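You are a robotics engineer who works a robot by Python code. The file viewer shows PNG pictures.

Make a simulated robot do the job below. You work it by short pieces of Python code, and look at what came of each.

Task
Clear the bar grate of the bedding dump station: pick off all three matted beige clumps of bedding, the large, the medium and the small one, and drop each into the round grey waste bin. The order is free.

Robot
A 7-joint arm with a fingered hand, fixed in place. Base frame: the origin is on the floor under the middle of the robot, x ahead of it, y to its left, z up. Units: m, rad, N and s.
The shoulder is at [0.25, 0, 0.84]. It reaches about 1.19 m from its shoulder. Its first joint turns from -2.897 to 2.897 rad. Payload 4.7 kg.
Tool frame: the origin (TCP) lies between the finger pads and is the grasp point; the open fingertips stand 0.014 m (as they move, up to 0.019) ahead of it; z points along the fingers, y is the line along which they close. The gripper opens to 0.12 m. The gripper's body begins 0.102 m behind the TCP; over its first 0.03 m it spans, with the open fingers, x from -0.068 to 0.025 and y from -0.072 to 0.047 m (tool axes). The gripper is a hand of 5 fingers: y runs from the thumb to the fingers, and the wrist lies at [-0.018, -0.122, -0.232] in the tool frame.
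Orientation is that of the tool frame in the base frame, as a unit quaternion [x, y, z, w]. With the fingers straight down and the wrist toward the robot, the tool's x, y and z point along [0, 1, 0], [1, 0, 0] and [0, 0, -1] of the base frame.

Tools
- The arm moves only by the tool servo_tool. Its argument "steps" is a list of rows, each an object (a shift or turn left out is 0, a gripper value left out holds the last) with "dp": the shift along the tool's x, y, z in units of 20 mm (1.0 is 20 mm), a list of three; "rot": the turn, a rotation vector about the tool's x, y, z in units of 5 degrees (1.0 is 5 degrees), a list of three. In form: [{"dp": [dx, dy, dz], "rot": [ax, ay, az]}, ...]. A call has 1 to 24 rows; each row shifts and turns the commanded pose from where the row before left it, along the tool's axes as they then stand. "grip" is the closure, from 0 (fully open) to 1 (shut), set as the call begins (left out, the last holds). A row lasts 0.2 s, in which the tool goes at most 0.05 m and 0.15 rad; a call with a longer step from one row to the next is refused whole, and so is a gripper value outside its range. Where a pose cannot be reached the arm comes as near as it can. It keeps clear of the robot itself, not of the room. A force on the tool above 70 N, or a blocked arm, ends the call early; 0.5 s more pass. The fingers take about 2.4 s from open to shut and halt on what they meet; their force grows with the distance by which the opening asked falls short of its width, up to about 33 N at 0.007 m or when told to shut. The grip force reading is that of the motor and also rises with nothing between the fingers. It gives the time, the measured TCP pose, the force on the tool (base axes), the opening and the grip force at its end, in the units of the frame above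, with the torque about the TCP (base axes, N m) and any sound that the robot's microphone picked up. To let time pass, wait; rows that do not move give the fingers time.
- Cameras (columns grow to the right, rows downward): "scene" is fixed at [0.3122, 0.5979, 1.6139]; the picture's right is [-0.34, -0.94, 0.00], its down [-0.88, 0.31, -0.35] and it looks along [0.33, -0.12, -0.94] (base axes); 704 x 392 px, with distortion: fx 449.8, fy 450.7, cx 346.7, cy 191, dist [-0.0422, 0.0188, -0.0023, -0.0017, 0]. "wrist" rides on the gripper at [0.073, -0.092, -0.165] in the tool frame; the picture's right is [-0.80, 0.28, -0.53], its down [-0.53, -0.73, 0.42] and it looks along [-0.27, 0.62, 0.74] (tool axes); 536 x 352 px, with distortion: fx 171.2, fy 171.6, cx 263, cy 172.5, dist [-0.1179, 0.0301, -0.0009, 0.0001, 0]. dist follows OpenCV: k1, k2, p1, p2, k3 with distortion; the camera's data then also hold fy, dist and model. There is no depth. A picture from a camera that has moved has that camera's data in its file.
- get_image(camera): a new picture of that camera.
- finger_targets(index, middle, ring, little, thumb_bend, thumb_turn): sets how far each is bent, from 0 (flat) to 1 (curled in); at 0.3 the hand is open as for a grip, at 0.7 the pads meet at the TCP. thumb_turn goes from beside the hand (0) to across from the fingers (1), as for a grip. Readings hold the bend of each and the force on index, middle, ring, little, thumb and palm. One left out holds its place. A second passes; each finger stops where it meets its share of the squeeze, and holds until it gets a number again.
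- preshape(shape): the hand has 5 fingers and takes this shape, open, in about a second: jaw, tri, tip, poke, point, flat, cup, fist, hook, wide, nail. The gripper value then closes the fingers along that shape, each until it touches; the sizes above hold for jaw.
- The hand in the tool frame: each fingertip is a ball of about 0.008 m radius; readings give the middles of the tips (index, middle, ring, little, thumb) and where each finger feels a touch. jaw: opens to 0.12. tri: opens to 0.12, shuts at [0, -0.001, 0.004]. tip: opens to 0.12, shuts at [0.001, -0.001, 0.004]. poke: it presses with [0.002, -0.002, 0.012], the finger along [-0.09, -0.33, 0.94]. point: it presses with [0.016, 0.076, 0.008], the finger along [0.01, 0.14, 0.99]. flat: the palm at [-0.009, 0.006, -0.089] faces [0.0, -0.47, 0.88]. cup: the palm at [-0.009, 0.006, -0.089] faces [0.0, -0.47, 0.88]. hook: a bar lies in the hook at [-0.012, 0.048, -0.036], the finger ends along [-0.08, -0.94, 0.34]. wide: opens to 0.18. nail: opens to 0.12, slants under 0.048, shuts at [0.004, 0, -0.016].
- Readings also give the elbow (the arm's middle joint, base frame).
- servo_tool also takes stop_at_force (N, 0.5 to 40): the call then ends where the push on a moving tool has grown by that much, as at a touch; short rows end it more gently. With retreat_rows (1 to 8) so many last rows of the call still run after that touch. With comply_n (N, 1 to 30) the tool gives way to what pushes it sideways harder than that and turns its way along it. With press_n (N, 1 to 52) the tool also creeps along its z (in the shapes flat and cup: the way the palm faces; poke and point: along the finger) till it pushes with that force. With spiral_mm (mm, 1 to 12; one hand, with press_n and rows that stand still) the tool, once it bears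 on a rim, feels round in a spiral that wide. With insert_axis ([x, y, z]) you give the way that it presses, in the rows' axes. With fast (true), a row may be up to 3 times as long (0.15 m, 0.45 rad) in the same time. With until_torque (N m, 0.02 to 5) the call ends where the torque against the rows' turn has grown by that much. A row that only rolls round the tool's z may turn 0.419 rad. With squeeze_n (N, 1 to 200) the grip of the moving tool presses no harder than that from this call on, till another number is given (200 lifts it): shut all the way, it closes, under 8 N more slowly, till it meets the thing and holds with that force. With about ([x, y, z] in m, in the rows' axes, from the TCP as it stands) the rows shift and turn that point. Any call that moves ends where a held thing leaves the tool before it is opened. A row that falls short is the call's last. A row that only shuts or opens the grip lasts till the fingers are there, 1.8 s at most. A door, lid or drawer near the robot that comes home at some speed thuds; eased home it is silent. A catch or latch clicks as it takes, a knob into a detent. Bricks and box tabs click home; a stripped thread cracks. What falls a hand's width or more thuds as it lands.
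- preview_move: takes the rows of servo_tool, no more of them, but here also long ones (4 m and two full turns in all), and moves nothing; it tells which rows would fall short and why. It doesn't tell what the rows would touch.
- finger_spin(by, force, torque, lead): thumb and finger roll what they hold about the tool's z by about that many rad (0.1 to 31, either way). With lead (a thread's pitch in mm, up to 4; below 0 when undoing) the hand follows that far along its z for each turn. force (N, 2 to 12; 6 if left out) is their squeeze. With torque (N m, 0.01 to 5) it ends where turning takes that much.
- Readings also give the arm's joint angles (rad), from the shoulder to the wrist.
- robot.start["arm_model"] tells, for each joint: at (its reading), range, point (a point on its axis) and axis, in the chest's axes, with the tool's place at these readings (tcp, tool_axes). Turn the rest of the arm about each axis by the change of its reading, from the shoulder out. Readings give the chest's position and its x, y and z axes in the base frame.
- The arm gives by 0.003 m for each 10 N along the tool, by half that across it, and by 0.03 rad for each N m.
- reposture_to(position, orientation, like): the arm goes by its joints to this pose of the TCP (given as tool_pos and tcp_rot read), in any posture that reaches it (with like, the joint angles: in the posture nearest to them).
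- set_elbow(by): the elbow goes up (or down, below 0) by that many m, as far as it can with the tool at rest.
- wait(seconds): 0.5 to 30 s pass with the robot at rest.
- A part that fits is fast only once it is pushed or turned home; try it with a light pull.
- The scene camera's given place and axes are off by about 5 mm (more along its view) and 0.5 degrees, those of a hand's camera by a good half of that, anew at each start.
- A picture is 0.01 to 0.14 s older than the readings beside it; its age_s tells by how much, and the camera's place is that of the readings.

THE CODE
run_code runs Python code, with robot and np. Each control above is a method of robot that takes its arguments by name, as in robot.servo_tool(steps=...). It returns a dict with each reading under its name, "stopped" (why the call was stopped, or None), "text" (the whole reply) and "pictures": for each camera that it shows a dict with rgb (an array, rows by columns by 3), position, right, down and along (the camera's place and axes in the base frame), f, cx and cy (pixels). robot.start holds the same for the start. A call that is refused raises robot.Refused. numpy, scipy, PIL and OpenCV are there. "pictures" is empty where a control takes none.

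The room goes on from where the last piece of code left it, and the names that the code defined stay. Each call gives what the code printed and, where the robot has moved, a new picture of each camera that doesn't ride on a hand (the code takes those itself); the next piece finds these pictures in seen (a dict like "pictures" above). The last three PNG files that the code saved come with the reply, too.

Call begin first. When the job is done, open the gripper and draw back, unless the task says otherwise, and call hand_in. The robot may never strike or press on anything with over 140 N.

Request:
begin()

```text
The code runs in /workdir/runs/start0.
clock: 0.0
tool_pos: [0.2655, 0.4423, 0.9951]
tcp_rot: [0.707, 0.707, 0.0, 0.0]
wrist_force: [0.4, -0.7, 0.0]
ft_torque: [0.0, 0.0, -0.01]
opening: 0.1193
grasp_force: 0.1
shape: jaw
bend: [0.3, 0.3, 0.3, 0.3, 0.3, 0.97]
finger forces: [0.1, 0.0, 0.0, 0.0, 0.0, 0.0]
fingertips: [[0.0065, 0.067, 0.0042], [-0.0127, 0.0686, 0.0046], [-0.0333, 0.0696, 0.0003], [-0.0515, 0.0674, -0.0215], [0.0005, -0.0685, 0.0027]]
joint angles: [-1.819, -0.154, 0.188, 1.857, -0.628, 1.459, 1.958]
elbow: [0.2462, 0.0135, 1.3229]
chest position: [0.2492, 0.0001, 0.84]
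chest axes: [[1.0, 0.0004, -0.0001], [-0.0004, 1.0, -0.0001], [0.0001, 0.0001, 1.0]]
at 0 s; pictures: scene
```

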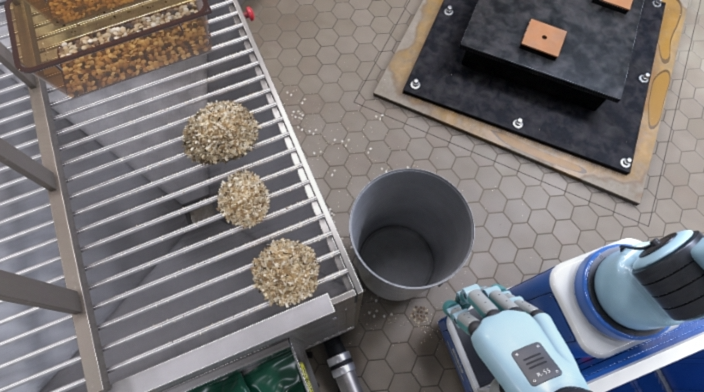

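```python
import numpy as np, cv2
from PIL import Image
print({k:(v if k!='pictures' else None) for k,v in robot.start.items()})
s=robot.get_image(camera='scene'); w=robot.get_image(camera='wrist')
print(s.keys())
for r,n in((s,'scene'),(w,'wrist')):
    p=r['pictures'][n]
    print({k:v for k,v in p.items() if k!='rgb'})
    Image.fromarray(p['rgb']).resize((p['rgb'].shape[1]*2,p['rgb'].shape[0]*2),Image.LANCZOS).save(n+'0.png')
```

```text
{'stopped': None, 'text': 'clock: 0.0\ntool_pos: [0.2655, 0.4423, 0.9951]\ntcp_rot: [0.707, 0.707, 0.0, 0.0]\nwrist_force: [0.4, -0.7, 0.0]\nft_torque: [0.0, 0.0, -0.01]\nopening: 0.1193\ngrasp_force: 0.1\nshape: jaw\nbend: [0.3, 0.3, 0.3, 0.3, 0.3, 0.97]\nfinger forces: [0.1, 0.0, 0.0, 0.0, 0.0, 0.0]\nfingertips: [[0.0065, 0.067, 0.0042], [-0.0127, 0.0686, 0.0046], [-0.0333, 0.0696, 0.0003], [-0.0515, 0.0674, -0.0215], [0.0005, -0.0685, 0.0027]]\njoint angles: [-1.819, -0.154, 0.188, 1.857, -0.628, 1.459, 1.958]\nelbow: [0.2462, 0.0135, 1.3229]\nchest position: [0.2492, 0.0001, 0.84]\nchest axes: [[1.0, 0.0004, -0.0001], [-0.0004, 1.0, -0.0001], [0.0001, 0.0001, 1.0]]', 'clock': 0.0, 'tool_pos': [0.2655, 0.4423, 0.9951], 'tcp_rot': [0.707, 0.707, 0.0, 0.0], 'wrist_force': [0.4, -0.7, 0.0], 'ft_torque': [0.0, 0.0, -0.01], 'opening': 0.1193, 'grasp_force': 0.1, 'shape': 'jaw', 'bend': [0.3, 0.3, 0.3, 0.3, 0.3, 0.97], 'finger forces': [0.1, 0.0, 0.0, 0.0, 0.0, 0.0], 'fingertips': [[0.0065, 0.067, 0.0042], [-0.0127, 0.0686, 0.0046], [-0.0333, 0.0696, 0.0003], [-0.0515, 0.0674, -0.0215], [0.0005, -0.0685, 0.0027]], 'joint angles': [-1.819, -0.154, 0.188, 1.857, -0.628, 1.459, 1.958], 'elbow': [0.2462, 0.0135, 1.3229], 'chest position': [0.2492, 0.0001, 0.84], 'chest axes': [[1.0, 0.0004, -0.0001], [-0.0004, 1.0, -0.0001], [0.0001, 0.0001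, 1.0]], 'pictures': None, 'arm_model': {'at': [-1.81898, -0.15324, 0.1878, 1.85633, -0.62745, 1.45944, 1.95808], 'range': [[-2.86234, 2.86234], [-1.46608, 2.05949], [-0.45379, 1.65806], [0.03491, 2.56563], [-2.86234, 2.86234], [-2.00713, 2.00713], [-3.00197, 3.00197]], 'point': [[0.0, -0.0001, -0.1599], [-0.0001, -0.0001, 0.0001], [0.0091, -0.0362, 0.241], [-0.0035, 0.0132, 0.4832], [-0.039, 0.1535, 0.48], [-0.1076, 0.424, 0.3875], [-0.0654, 0.4241, 0.3316]], 'axis': [[0.0001, 0.0001, -1.0], [-0.9694, -0.2457, -0.0001], [-0.9694, -0.2457, -0.0001], [-0.9694, -0.2457, -0.0001], [-0.2332, 0.9201, -0.3147], [-0.7393, -0.3779, -0.5574], [0.6019, 0.0003, -0.7986]], 'slides': [False, False, False, False, False, False, False], 'tcp': [0.0149, 0.4419, 0.1552], 'tool_axes': [[-0.0004, 1.0, 0.0001], [1.0, 0.0004, 0.0001], [0.0001, 0.0001, -1.0]]}}
dict_keys(['stopped', 'text', 'taken', 'pictures'])
{'position': array([0.3122, 0.5979, 1.6139]), 'right': array([-0.335 , -0.9422,  0.    ]), 'down': array([-0.8809,  0.3132, -0.3547]), 'along': array([ 0.3342, -0.1188, -0.935 ]), 'f': 449.8, 'cx': 346.7, 'cy': 191.0, 'fy': 450.7, 'dist': array([-0.0422,  0.0188, -0.0023, -0.0017,  0.    ]), 'model': 'radial', 'age_s': 0.131}
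{'position': array([0.1738, 0.5155, 1.1592]), 'right': array([ 0.2794, -0.8042,  0.5246]), 'down': array([-0.7341, -0.531 , -0.4231]), 'along': array([ 0.6189, -0.267 , -0.7387]), 'f': 171.2, 'cx': 263.0, 'cy': 172.5, 'fy': 171.6, 'dist': array([-1.179e-01,  3.010e-02, -9.000e-04,  1.000e-04,  0.000e+00]), 'model': 'radial', 'age_s': 0.106}
at 0 s; pictures: scene0.png, wrist0.png
```

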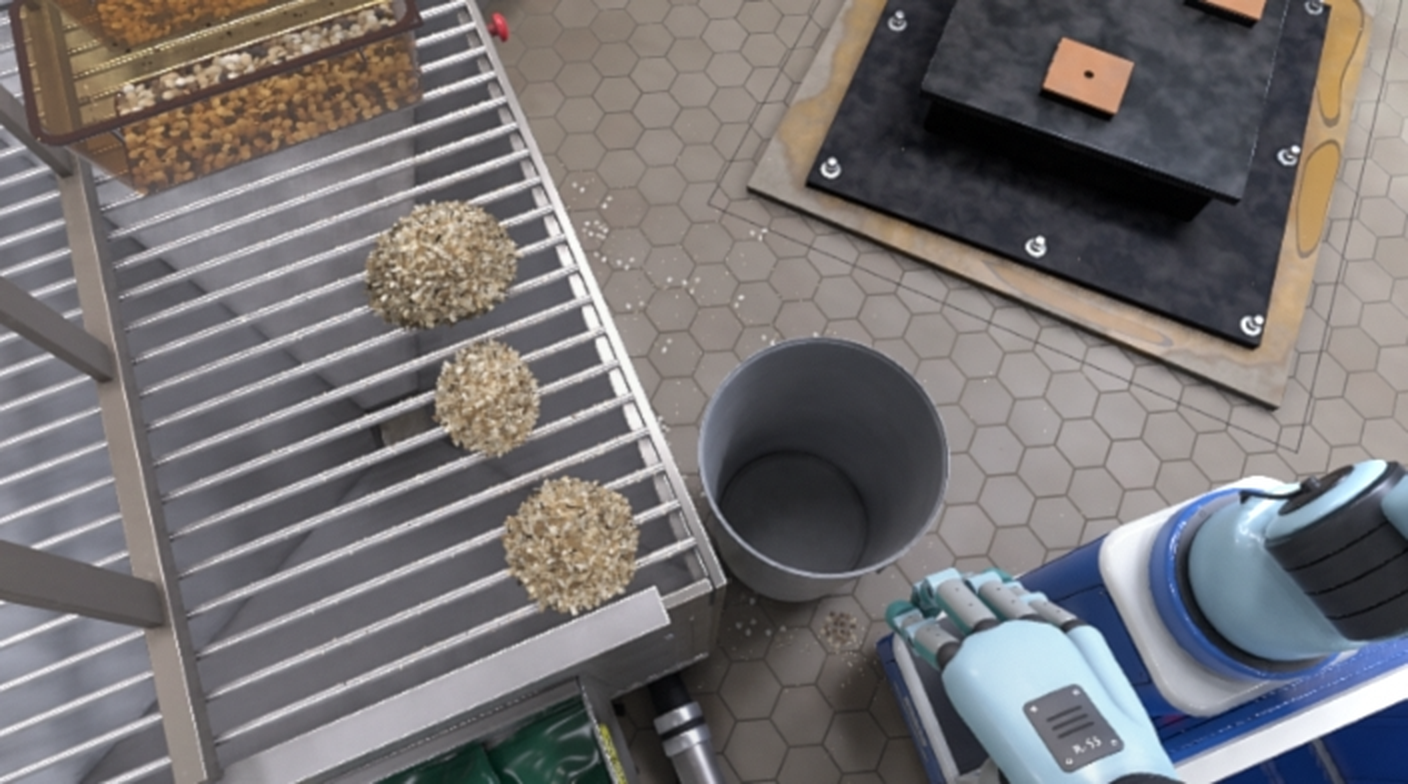

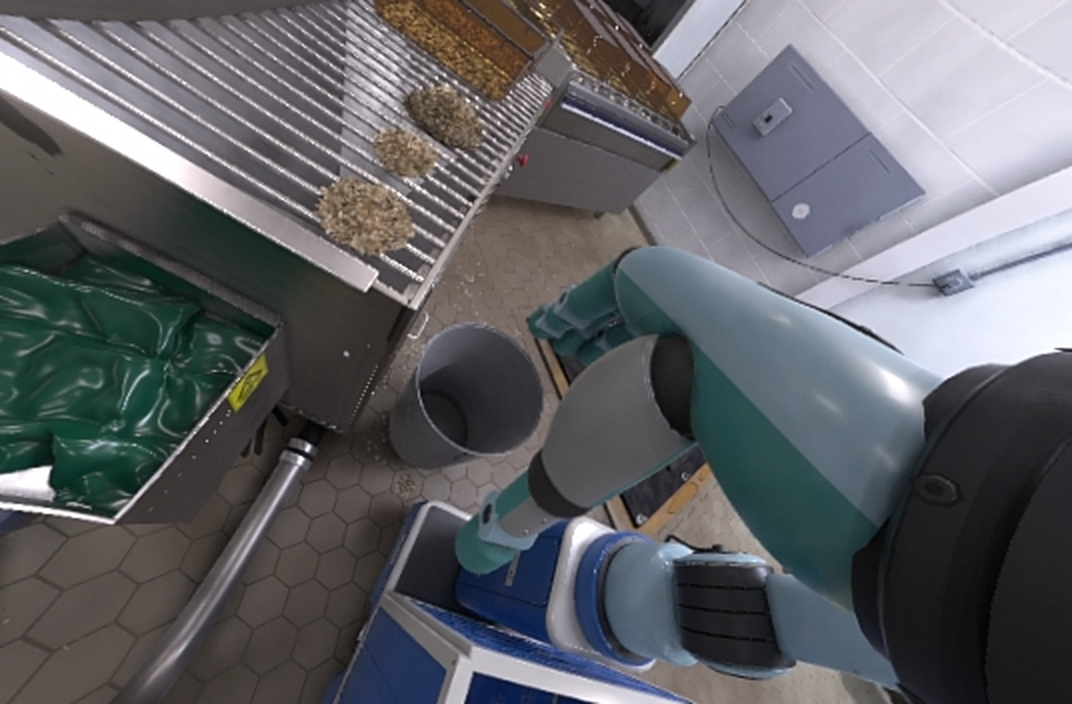

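```python
from scipy.spatial.transform import Rotation as R
def K(p): return np.array([[p['f'],0,p['cx']],[0,p['fy'],p['cy']],[0,0,1.]])
def ray(p,u,v):
    x=cv2.undistortPointsIter(np.array([[[u,v]]],float),K(p),np.array(p['dist'],float),None,None,(3,100,1e-9))[0,0]
    d=x[0]*np.array(p['right'])+x[1]*np.array(p['down'])+np.array(p['along'])
    return np.array(p['position'],float),d/np.linalg.norm(d)
def proj(p,X):
    X=np.atleast_2d(X)-p['position']
    C=np.stack([X@p['right'],X@p['down'],X@p['along']],1)
    return cv2.projectPoints(C,np.zeros(3),np.zeros(3),K(p),np.array(p['dist'],float))[0][:,0]
def tri(*rays):
    A=np.zeros((3,3));b=np.zeros(3)
    for o,d in rays:
        M=np.eye(3)-np.outer(d,d);A+=M;b+=M@o
    X=np.linalg.solve(A,b)
    return X,[round(np.linalg.norm(np.cross(X-o,d)),4) for o,d in rays]
def onz(p,u,v,z):
    o,d=ray(p,u,v);return o+d*(z-o[2])/d[2]
S0=s['pictures']['scene'];W0=w['pictures']['wrist']
np.set_printoptions(precision=4,suppress=True)
h=lambda u,v:((u-.5)/2,(v-.5)/2)
for n,a,b in[('L',(441,264),(444,116)),('S',(487,398),(404,152)),('M',(571,545),(365,215)),('corner',(724,585),(414,309)),('lipcorner',(669,624),(366,292)),('lipcorner2',(657,587),(378,270)),('red',(499,27),(522,160)),('binc',(823,458),(479,388)),('floorpile',(840,627),(404,485))]:
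    print(n,tri(ray(S0,*h(*a)),ray(W0,*h(*b))))
def crop(p,box,name,k=4):
    im=Image.fromarray(p['rgb']).crop(box);im.resize((im.width*k,im.height*k),Image.LANCZOS).save(name)
crop(S0,(150,80,400,340),'a.png',4);crop(W0,(120,0,300,250),'b.png',5)
```

```text
L (array([0.7928, 0.6942, 0.8276]), [np.float64(0.0033), np.float64(0.0033)])
S (array([0.6457, 0.6875, 0.8191]), [np.float64(0.0023), np.float64(0.0023)])
M (array([0.4862, 0.6516, 0.8244]), [np.float64(0.001), np.float64(0.001)])
corner (array([0.4088, 0.5369, 0.8227]), [np.float64(0.0013), np.float64(0.0013)])
lipcorner (array([0.3941, 0.5912, 0.8207]), [np.float64(0.0002), np.float64(0.0002)])
lipcorner2 (array([0.4255, 0.5935, 0.8263]), [np.float64(0.0026), np.float64(0.0026)])
red (array([1.2534, 0.5544, 0.6235]), [np.float64(0.0039), np.float64(0.0039)])
binc (array([0.5635, 0.3335, 0.4705]), [np.float64(0.0057), np.float64(0.0057)])
floorpile (array([0.3686, 0.3292, 0.1097]), [np.float64(0.0044), np.float64(0.0044)])
at 0 s; pictures: a.png, b.png
```

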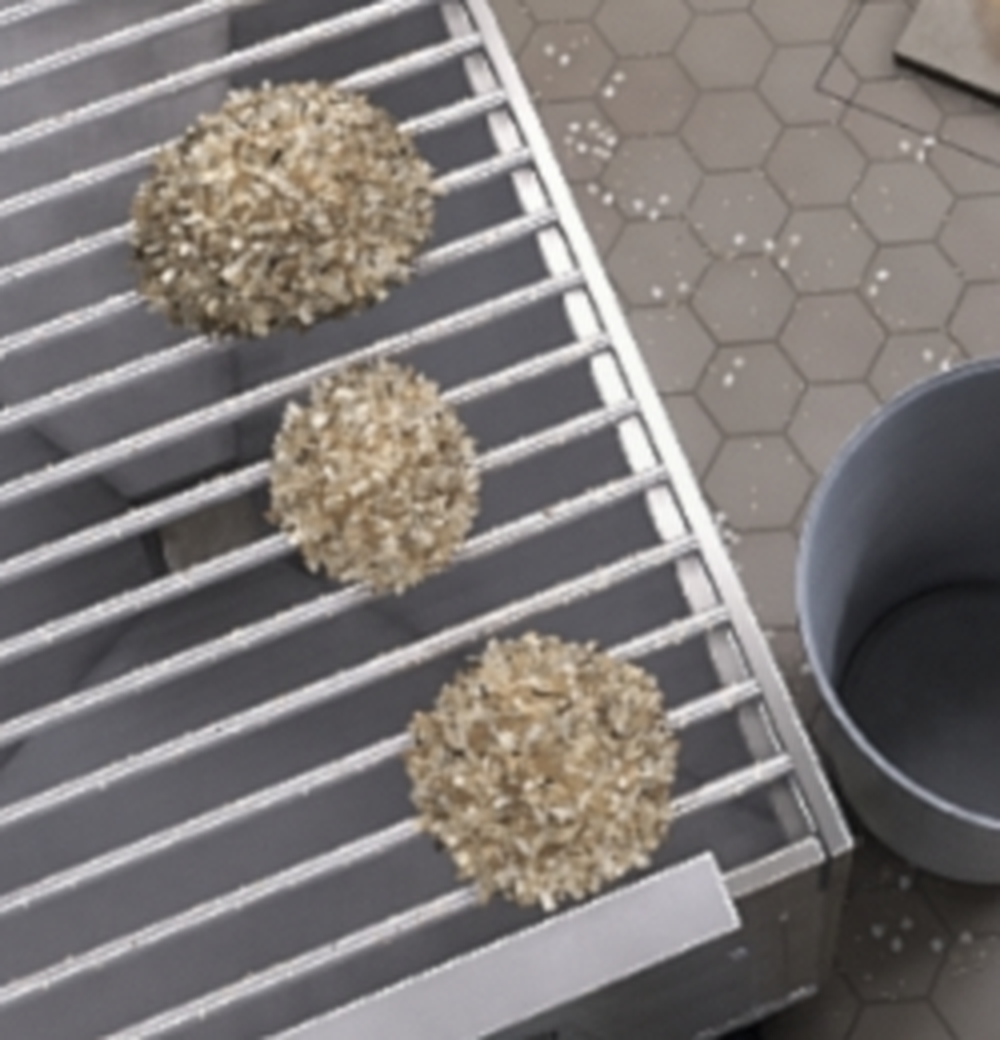

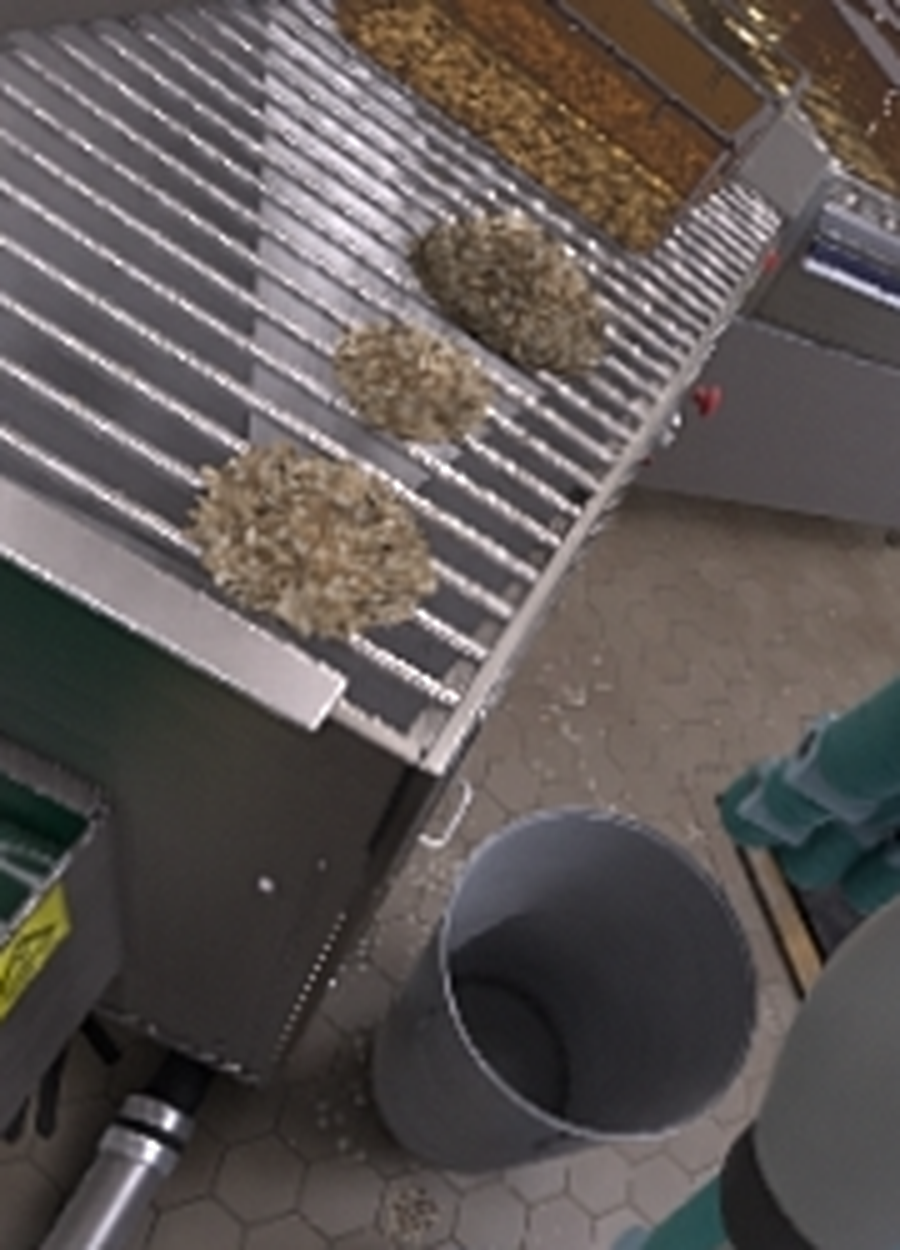

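```python
def ortho(p,z,x0,x1,y0,y1,res=0.001,name=None,grid=0.05):
    xs=np.arange(x1,x0,-res);ys=np.arange(y1,y0,-res)
    X,Y=np.meshgrid(xs,ys,indexing='ij')
    P=np.stack([X.ravel(),Y.ravel(),np.full(X.size,z)],1)
    C=P-p['position'];C=np.stack([C@p['right'],C@p['down'],C@p['along']],1)
    a=C[:,0]/C[:,2];b=C[:,1]/C[:,2];r2=a*a+b*b;k1,k2,p1,p2,k3=p['dist']
    f=1+k1*r2+k2*r2*r2
    u=p['f']*(a*f+2*p1*a*b+p2*(r2+2*a*a))+p['cx'];v=p['fy']*(b*f+p1*(r2+2*b*b)+2*p2*a*b)+p['cy']
    u[C[:,2]<=0]=-99
    im=cv2.remap(p['rgb'],u.reshape(X.shape).astype('f4'),v.reshape(X.shape).astype('f4'),cv2.INTER_CUBIC)
    if grid:
        for x in np.arange(np.ceil(x0/grid)*grid,x1,grid):
            r=int(round((x1-x)/res));cv2.putText(im,'%.2f'%x,(0,r),0,.4,(255,255,0),1)
            for y in np.arange(np.ceil(y0/grid)*grid,y1,grid):
                c=int(round((y1-y)/res));cv2.drawMarker(im,(c,r),(255,0,0),0,7,1)
        for y in np.arange(np.ceil(y0/grid)*grid,y1,grid):
            c=int(round((y1-y)/res));cv2.putText(im,'%.2f'%y,(c-14,10),0,.4,(255,255,0),1)
    if name: Image.fromarray(im).save(name)
    return im
ortho(S0,0.82,0.3,1.1,0.45,1.05,0.0008,'a.png');ortho(W0,0.82,0.3,1.1,0.45,1.05,0.0008,'b.png')
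a=ortho(S0,0.45,0.3,.85,0.1,.6,0.001);b=ortho(W0,0.45,0.3,.85,0.1,.6,0.001);Image.fromarray(np.hstack([a,b])).save('c.png')
```

```text
at 0 s; pictures: a.png, b.png, c.png
```

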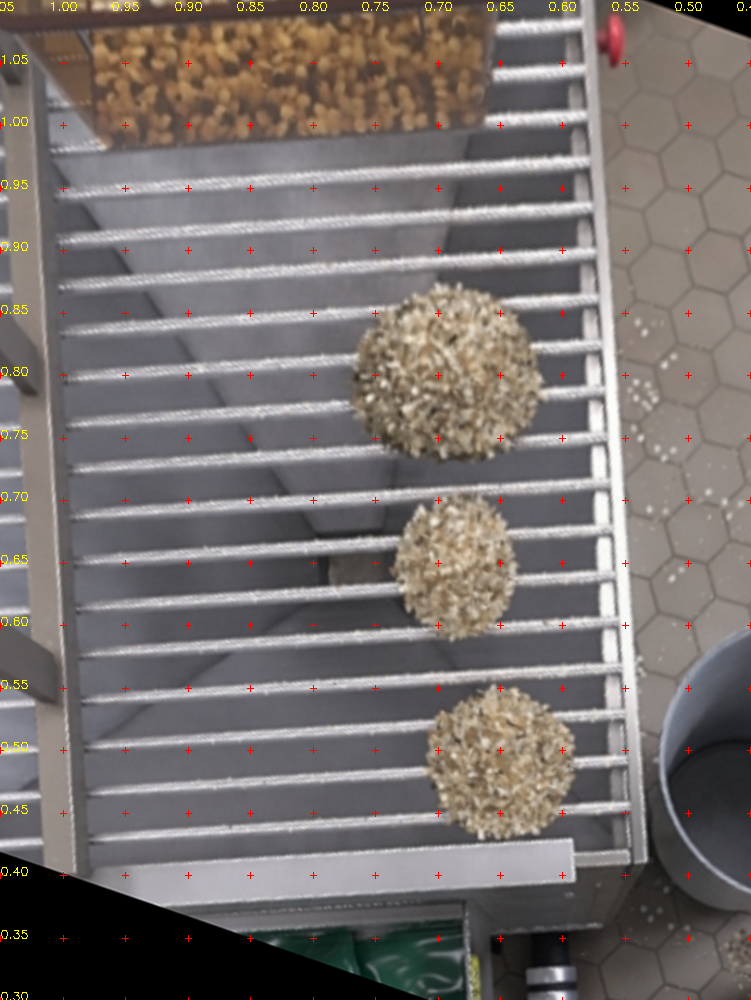

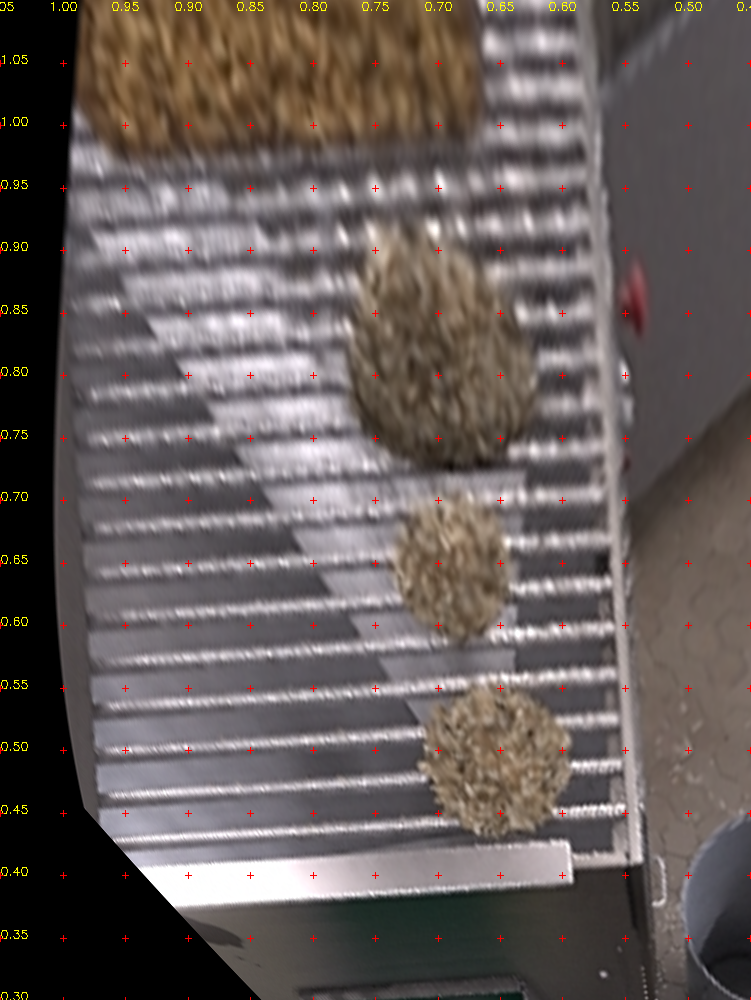

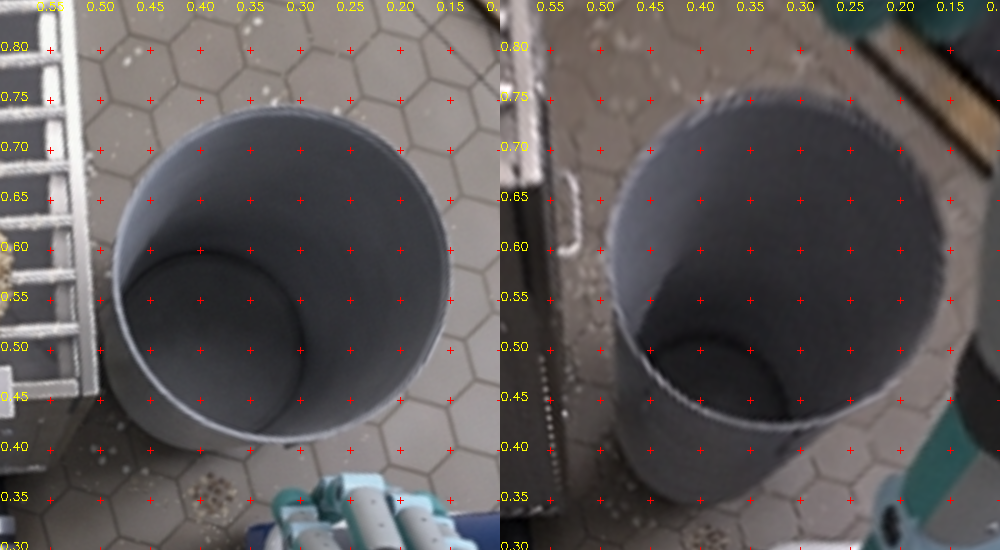

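```python
st=dict(robot.start)
def upd(r):
    global st
    if 'tool_pos' in r: st=r
    return r
def pose(): return np.array(st['tool_pos']),R.from_quat(st['tcp_rot'])
def Rdown(yaw,tilt=0,roll=0):
    a=np.radians(yaw);y=np.array([np.cos(a),np.sin(a),0]);z=np.array([0,0,-1.]);x=np.cross(y,z)
    return R.from_matrix(np.stack([x,y,z],1))*R.from_euler('x',tilt,degrees=True)*R.from_euler('y',roll,degrees=True)
def rows(p0,R0,p1,R1,v=0.03,wv=0.1,n=None,ease=False):
    p1=np.array(p1,float);rv=(R0.inv()*R1).as_rotvec()
    if n is None: n=max(1,int(np.ceil(max(np.linalg.norm(p1-p0)/v,np.linalg.norm(rv)/wv)*(1.5 if ease else 1))))
    t=np.linspace(0,1,n+1)
    if ease: t=3*t*t-2*t**3
    out=[]
    for i in range(n):
        Ri=R0*R.from_rotvec(rv*t[i]);dt=t[i+1]-t[i]
        out.append({'dp':(Ri.inv().apply((p1-p0)*dt)/0.02).tolist(),'rot':(np.degrees(rv*dt)/5).tolist()})
    return out
def show(r,full=False):
    ks=['clock','stopped','tool_pos','tcp_rot','wrist_force','ft_torque','opening','grasp_force','finger forces']
    if full: print(r['text'])
    else:
        print({k:r.get(k) for k in ks})
        ex=[l for l in r['text'].split('\n') if l.split(':')[0] not in ks+['shape','bend','fingertips','joint angles','elbow','chest position','chest axes']]
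        if ex: print('   ',ex)
def go(p1=None,R1=None,v=0.03,wv=0.1,ease=False,quiet=False,**kw):
    p0,R0=pose()
    if p1 is None:p1=p0
    if R1 is None:R1=R0
    rs=rows(p0,R0,p1,R1,v,wv,ease=ease)
    for i in range(0,len(rs),24):
        r=upd(robot.servo_tool(steps=rs[i:i+24],**kw))
        if r['stopped']:break
    if not quiet or r['stopped']: show(r)
    return r
def prev(wps):
    p0,R0=pose();rs=[]
    for p1,R1 in wps:
        rs+=rows(p0,R0,p1,R1,n=max(1,24//len(wps)//2));p0,R0=np.array(p1,float),R1
    print(robot.preview_move(steps=rs)['text'])
def snap(cam='wrist',name=None,k=2):
    p=robot.get_image(camera=cam)['pictures'][cam]
    if name: Image.fromarray(p['rgb']).resize((p['rgb'].shape[1]*k,p['rgb'].shape[0]*k),Image.LANCZOS).save(name)
    return p
Ry=Rdown(93.6)
prev([((0.5,0.45,1.0),Ry),((0.49,0.65,0.83),Ry)])
prev([((0.5,0.45,1.0),Ry),((0.8,0.69,0.83),Ry)])
prev([((0.5,0.45,1.0),Ry),((0.57,0.33,0.9),Ry),((0.57,0.33,0.55),Ry)])
```

```text
every row is in reach
fingertips at the last pose, as now bent (base frame): [[0.478, 0.717, 0.826], [0.498, 0.719, 0.825], [0.518, 0.721, 0.83], [0.536, 0.72, 0.852], [0.494, 0.581, 0.827]]
every row is in reach
fingertips at the last pose, as now bent (base frame): [[0.788, 0.758, 0.826], [0.808, 0.759, 0.825], [0.828, 0.761, 0.83], [0.846, 0.76, 0.852], [0.804, 0.621, 0.827]]
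every row is in reach
fingertips at the last pose, as now bent (base frame): [[0.558, 0.397, 0.546], [0.578, 0.399, 0.545], [0.598, 0.401, 0.55], [0.616, 0.4, 0.572], [0.574, 0.261, 0.547]]
at 0 s; pictures: scene
```

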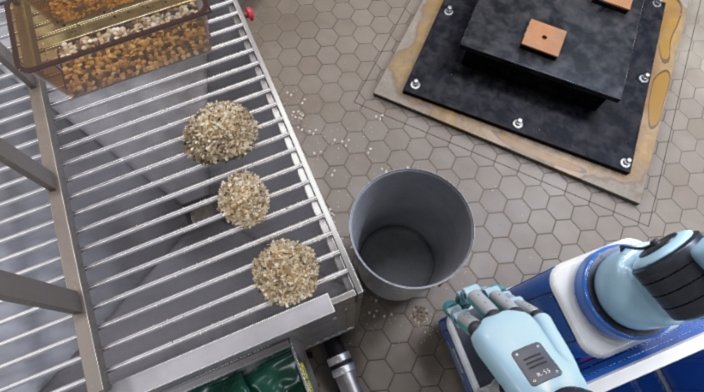

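```python
r=go((0.55,0.42,1.0),Ry,ease=True);print(r['joint angles'],r['elbow'])
W1=snap('wrist','a.png')
```

```text
{'clock': 5.9, 'stopped': None, 'tool_pos': [0.548, 0.4215, 1.0011], 'tcp_rot': [-0.031, 1.0, 0.001, -0.001], 'wrist_force': [-0.8, -0.3, -0.3], 'ft_torque': [0.01, 0.01, -0.02], 'opening': 0.1196, 'grasp_force': 0.0, 'finger forces': [0.0, 0.0, 0.0, 0.0, 0.1, 0.1]}
    ["joints allow a turn about the tool's z of: [3.491, -2.269]"]
[-0.745, -0.15, 0.19, 1.836, 0.628, 0.923, -1.189] [0.2638, 0.012, 1.3202]
at 6 s; pictures: scene, a.png
```

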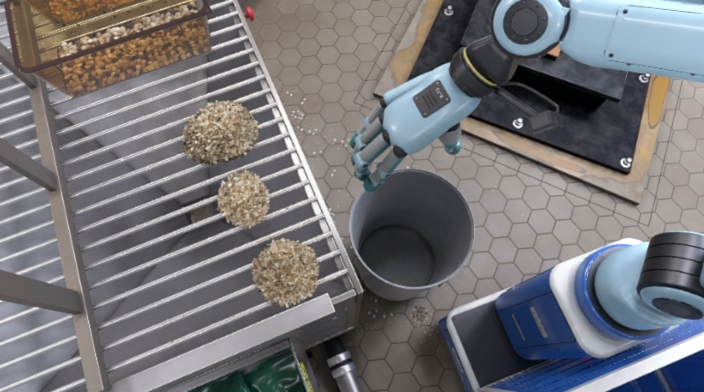

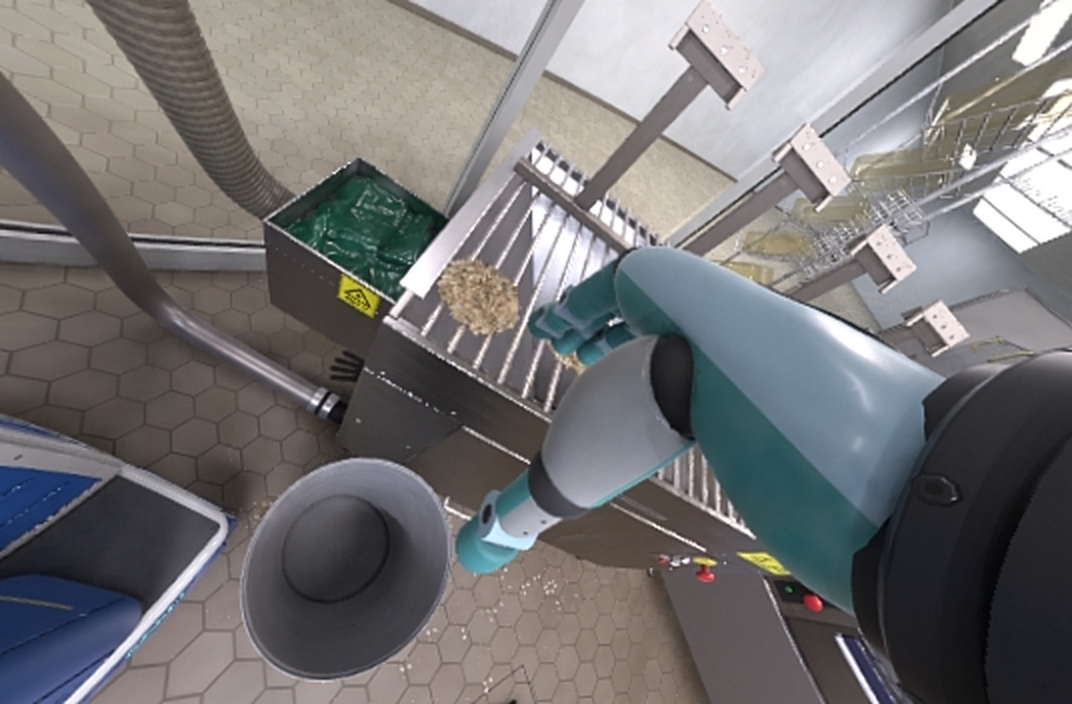

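```python
r=go((0.85,0.40,0.98),Ry,ease=True,quiet=True)
W2=snap('wrist','a.png')
r=go((0.88,0.39,0.74),Ry,ease=True);print(r['joint angles'],r['elbow'])
W3=snap('wrist','b.png')
```

```text
{'clock': 12.5, 'stopped': None, 'tool_pos': [0.8801, 0.3903, 0.7399], 'tcp_rot': [-0.029, 1.0, -0.001, -0.001], 'wrist_force': [0.0, -0.4, -0.7], 'ft_torque': [0.01, -0.01, 0.0], 'opening': 0.1196, 'grasp_force': 0.0, 'finger forces': [0.0, 0.1, 0.0, 0.0, 0.0, 0.0]}
    ["joints allow a turn about the tool's z of: [0.873, -1.92]"]
[-0.391, 0.504, 0.337, 1.333, 0.805, 0.911, -1.731] [0.5505, 0.1271, 1.183]
at 12 s; pictures: scene, a.png, b.png
```

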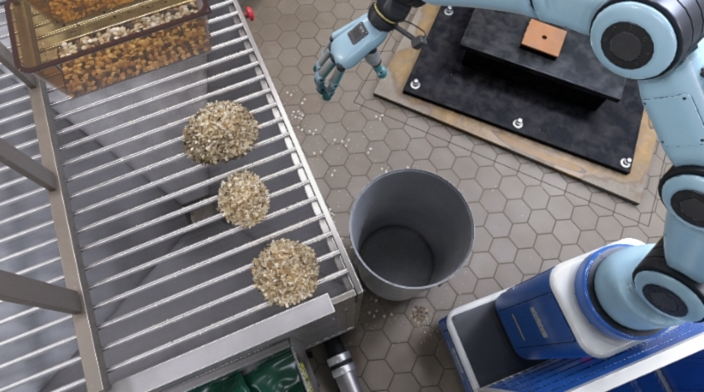

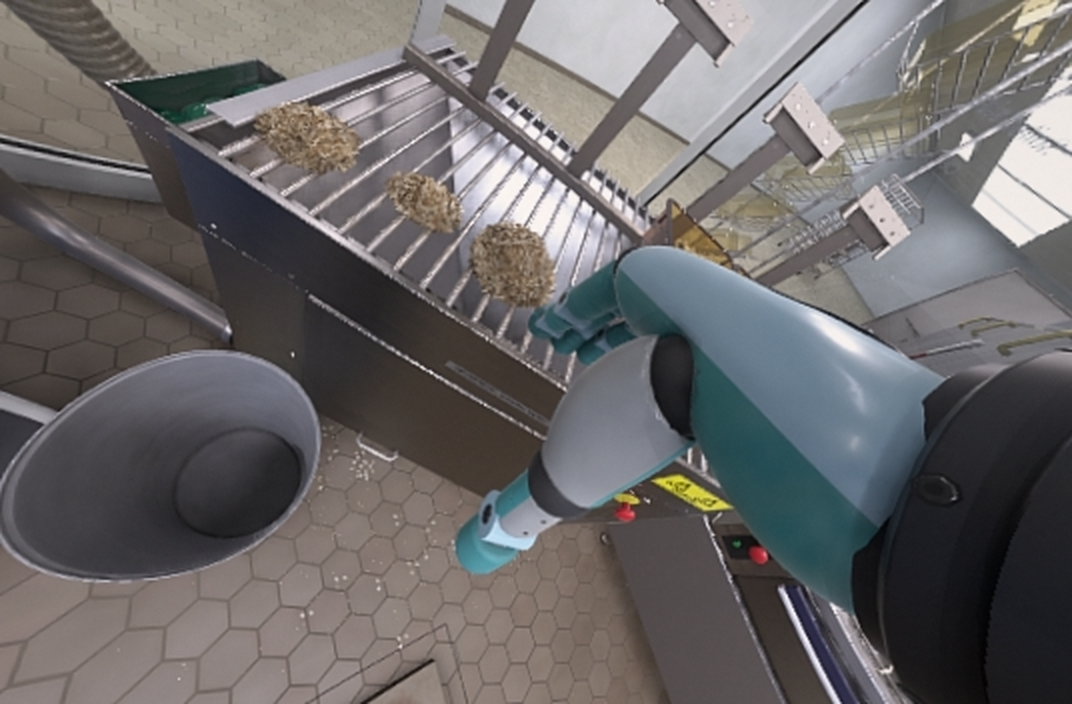

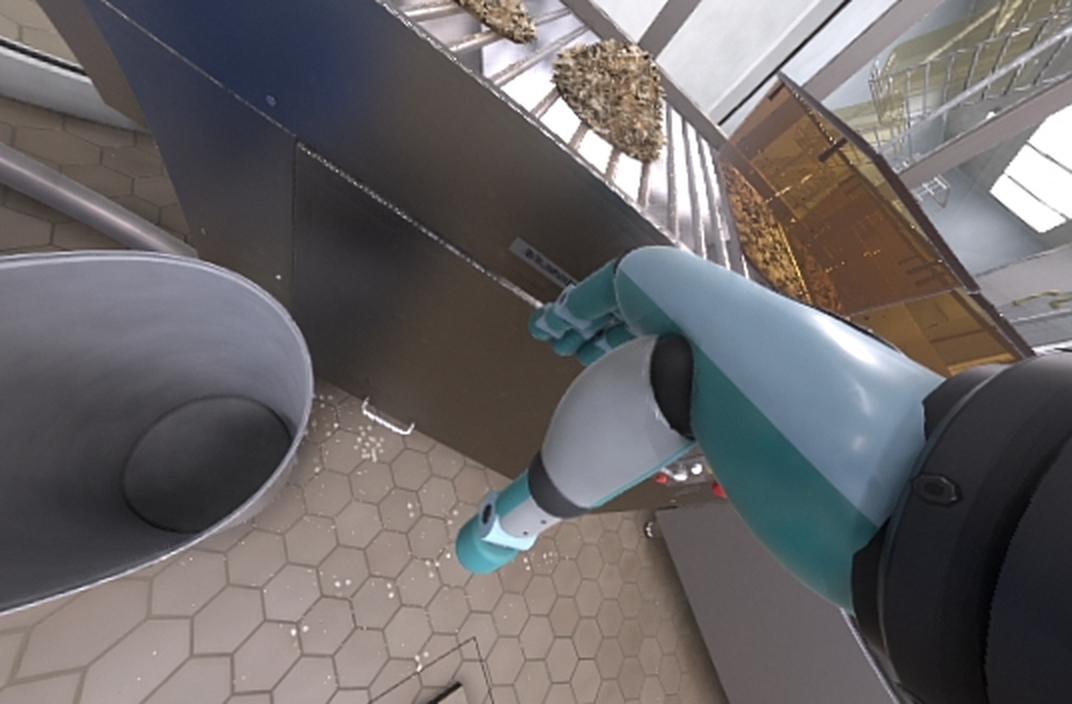

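```python
def sample(p,P,shape):
    C=P-p['position'];C=np.stack([C@p['right'],C@p['down'],C@p['along']],1)
    a=C[:,0]/C[:,2];b=C[:,1]/C[:,2];r2=a*a+b*b;k1,k2,p1,p2,k3=p['dist']
    f=1+k1*r2+k2*r2*r2
    u=p['f']*(a*f+2*p1*a*b+p2*(r2+2*a*a))+p['cx'];v=p['fy']*(b*f+p1*(r2+2*b*b)+2*p2*a*b)+p['cy']
    u[C[:,2]<=0]=-99
    return cv2.remap(p['rgb'],u.reshape(shape).astype('f4'),v.reshape(shape).astype('f4'),cv2.INTER_CUBIC)
def side(p,c,half=0.12,z0=0.76,z1=0.92,res=0.0005):
    d=np.array(c[:2])-p['position'][:2];d/=np.linalg.norm(d);rt=np.array([d[1],-d[0]])
    ss=np.arange(-half,half,res);zs=np.arange(z1,z0,-res);Z,Sx=np.meshgrid(zs,ss,indexing='ij')
    P=np.stack([c[0]+rt[0]*Sx.ravel(),c[1]+rt[1]*Sx.ravel(),Z.ravel()],1)
    im=sample(p,P,Z.shape)
    for z in np.arange(z0+.02,z1,.02):
        r_=int(round((z1-z)/res));cv2.putText(im,'%.2f'%z,(0,r_),0,.4,(255,0,0),1)
        for s_ in np.arange(-.1,.101,.02): cv2.drawMarker(im,(int(round((s_+half)/res)),r_),(255,0,0),0,5 if abs(s_)>1e-6 else 11,1)
    return im
cL,cS,cM=(0.797,0.695),(0.645,0.686),(0.488,0.65)
r=go((0.70,0.40,0.75),Ry,ease=True,quiet=True);W4=snap('wrist')
r=go((0.55,0.38,0.75),Ry,ease=True);W5=snap('wrist','b.png')
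ims=[side(W3,cL),side(W4,cL),side(W4,cS),side(W5,cS),side(W5,cM),side(W1,cM)]
Image.fromarray(np.vstack([np.hstack(ims[i:i+2]) for i in (0,2,4)])).save('a.png')
print([W['position'] for W in(W3,W4,W5)])
```

```text
{'clock': 17.0, 'stopped': None, 'tool_pos': [0.5501, 0.3784, 0.75], 'tcp_rot': [-0.033, 0.999, 0.001, -0.002], 'wrist_force': [-0.8, -0.6, -0.4], 'ft_torque': [-0.01, -0.05, -0.02], 'opening': 0.1196, 'grasp_force': 0.0, 'finger forces': [0.0, 0.0, 0.0, 0.0, 0.0, 0.1]}
    ["joints allow a turn about the tool's z of: [3.142, -2.094]"]
[array([0.8123, 0.2945, 0.9074]), array([0.6323, 0.3028, 0.9156]), array([0.4838, 0.283 , 0.9164])]
at 17 s; pictures: scene, b.png, a.png
```

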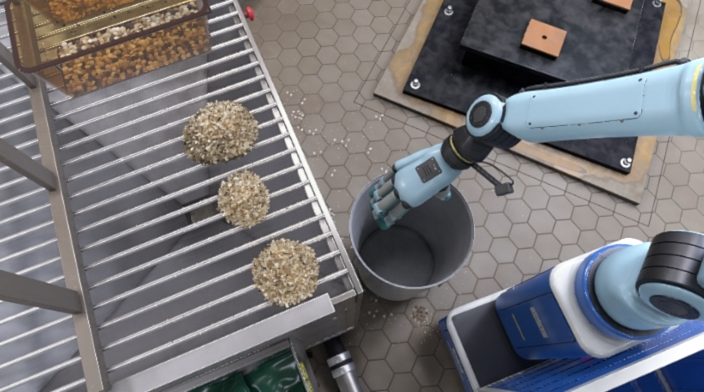

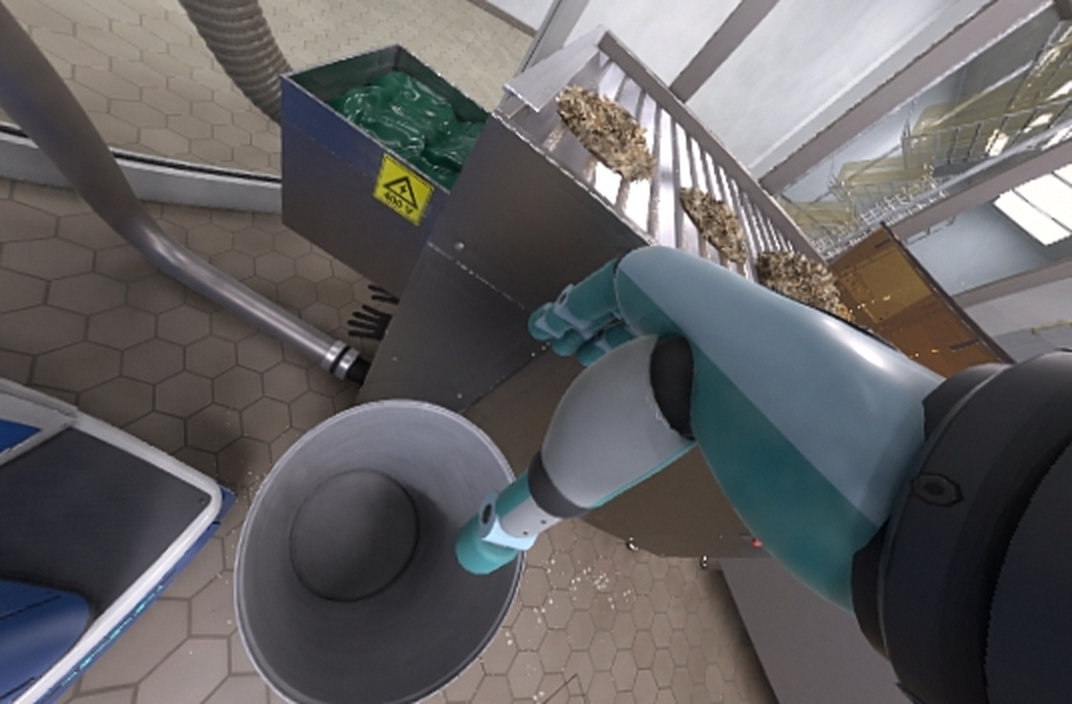

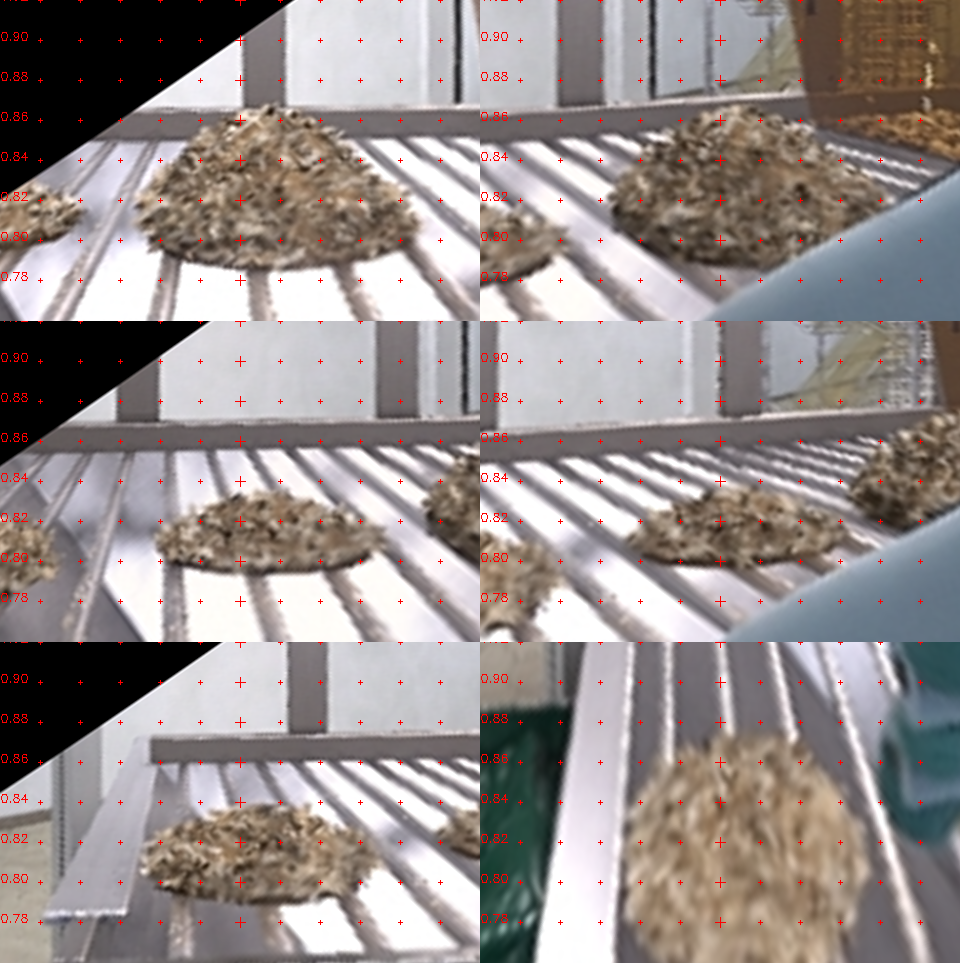

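```python
r=go((0.58,0.39,0.95),Ry,ease=True,quiet=True)
r=go((0.65,0.686,0.93),Ry,ease=True);print(r['joint angles'],r['elbow'])
W6=snap('wrist','a.png')
ims=[ortho(p,0.805,0.38,0.92,0.52,0.82,0.0008) for p in (S0,W2,W6)]
Image.fromarray(np.hstack(ims)).save('b.png')
```

```text
{'clock': 23.2, 'stopped': None, 'tool_pos': [0.6491, 0.685, 0.9293], 'tcp_rot': [-0.033, 0.999, -0.002, 0.003], 'wrist_force': [1.2, -0.7, 0.6], 'ft_torque': [0.0, 0.01, 0.01], 'opening': 0.1196, 'grasp_force': 0.0, 'finger forces': [0.0, 0.0, 0.0, 0.0, 0.0, 0.1]}
    ["joints allow a turn about the tool's z of: [2.618, -1.222]"]
[-0.927, 0.452, 0.143, 1.244, 0.538, 0.859, -0.977] [0.4174, 0.2229, 1.236]
at 23 s; pictures: scene, a.png, b.png
```

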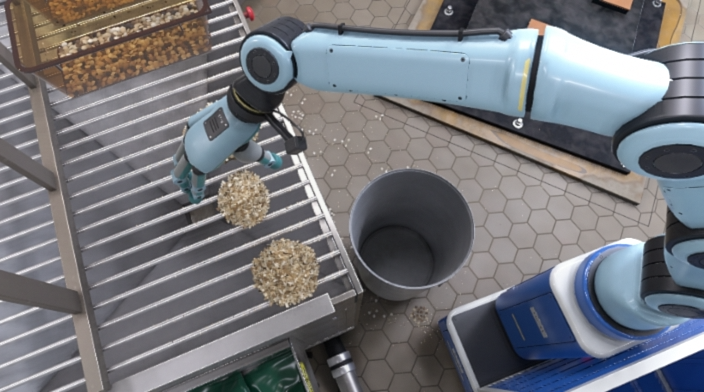

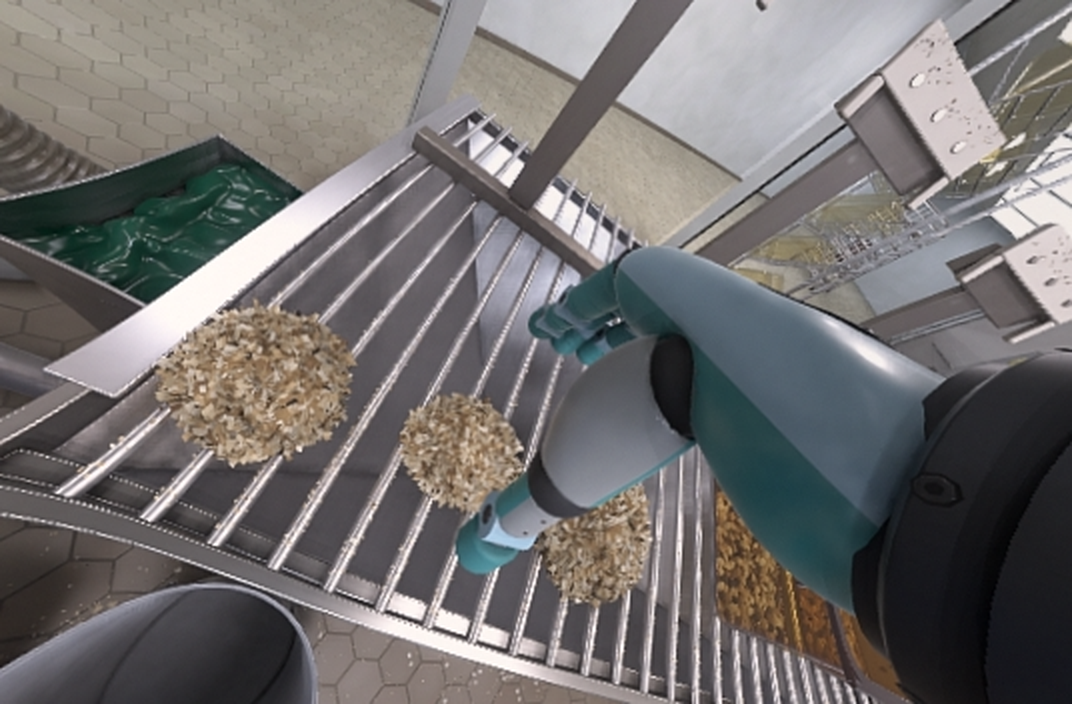

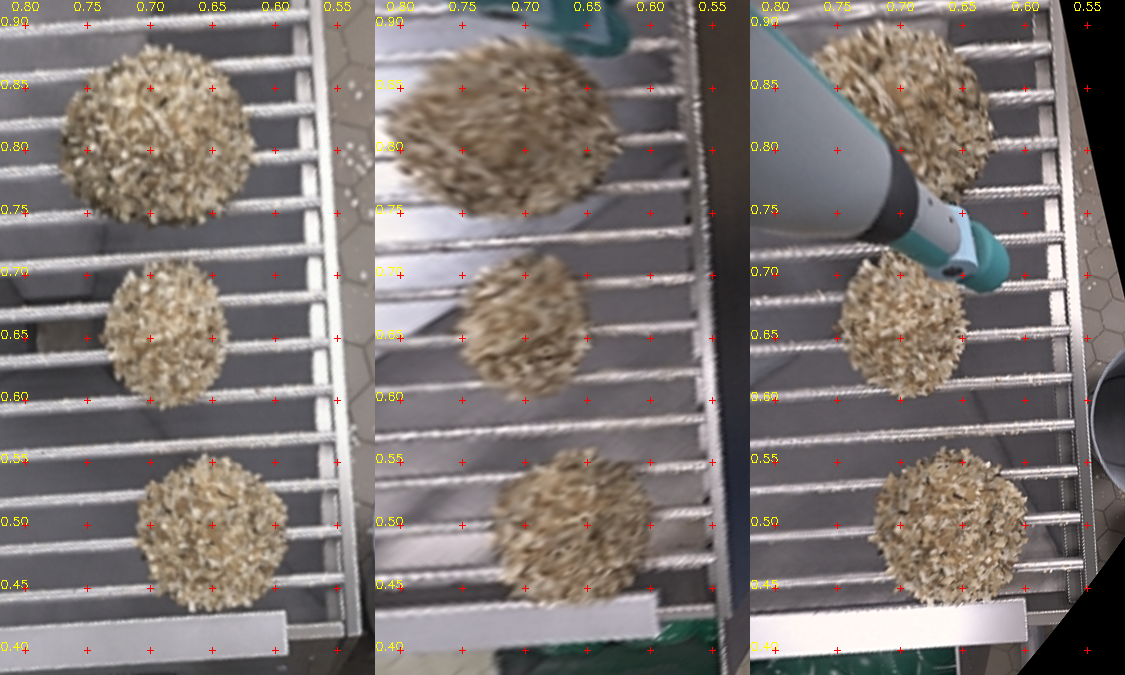

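```python
def tips():
    p,Rr=pose();return p+Rr.apply(np.array(st['fingertips']))
def mark(p,pts,name,box=None,k=3):
    im=cv2.resize(p['rgb'],None,fx=k,fy=k,interpolation=cv2.INTER_CUBIC)
    for u,v in proj(p,pts): cv2.drawMarker(im,(int((u+.5)*k),int((v+.5)*k)),(255,0,0),0,9,1)
    if box: im=im[box[1]*k:box[3]*k,box[0]*k:box[2]*k]
    if name: Image.fromarray(im).save(name)
    return im
r=go((0.661,0.694,0.85),Ry,ease=True,v=0.02)
W7=snap('wrist');S7=snap('scene')
mark(W7,tips(),'a.png',(120,80,400,340),4);mark(S7,tips(),'b.png',(150,100,330,260),5)
ortho(W7,0.805,0.56,0.78,0.58,0.8,0.0003,'c.png',0.02);print(tips())
```

```text
{'clock': 24.9, 'stopped': None, 'tool_pos': [0.6602, 0.6944, 0.8497], 'tcp_rot': [-0.029, 1.0, 0.0, -0.002], 'wrist_force': [0.1, -0.5, -0.5], 'ft_torque': [-0.02, 0.0, 0.0], 'opening': 0.1196, 'grasp_force': 0.1, 'finger forces': [0.0, 0.0, 0.1, 0.0, 0.0, 0.0]}
    ["joints allow a turn about the tool's z of: [0.524, -1.396]"]
[[0.6498 0.7609 0.8455]
 [0.6689 0.7636 0.8451]
 [0.6894 0.7658 0.8493]
 [0.7078 0.7647 0.871 ]
 [0.6637 0.626  0.847 ]]
at 25 s; pictures: scene, a.png, b.png, c.png
```

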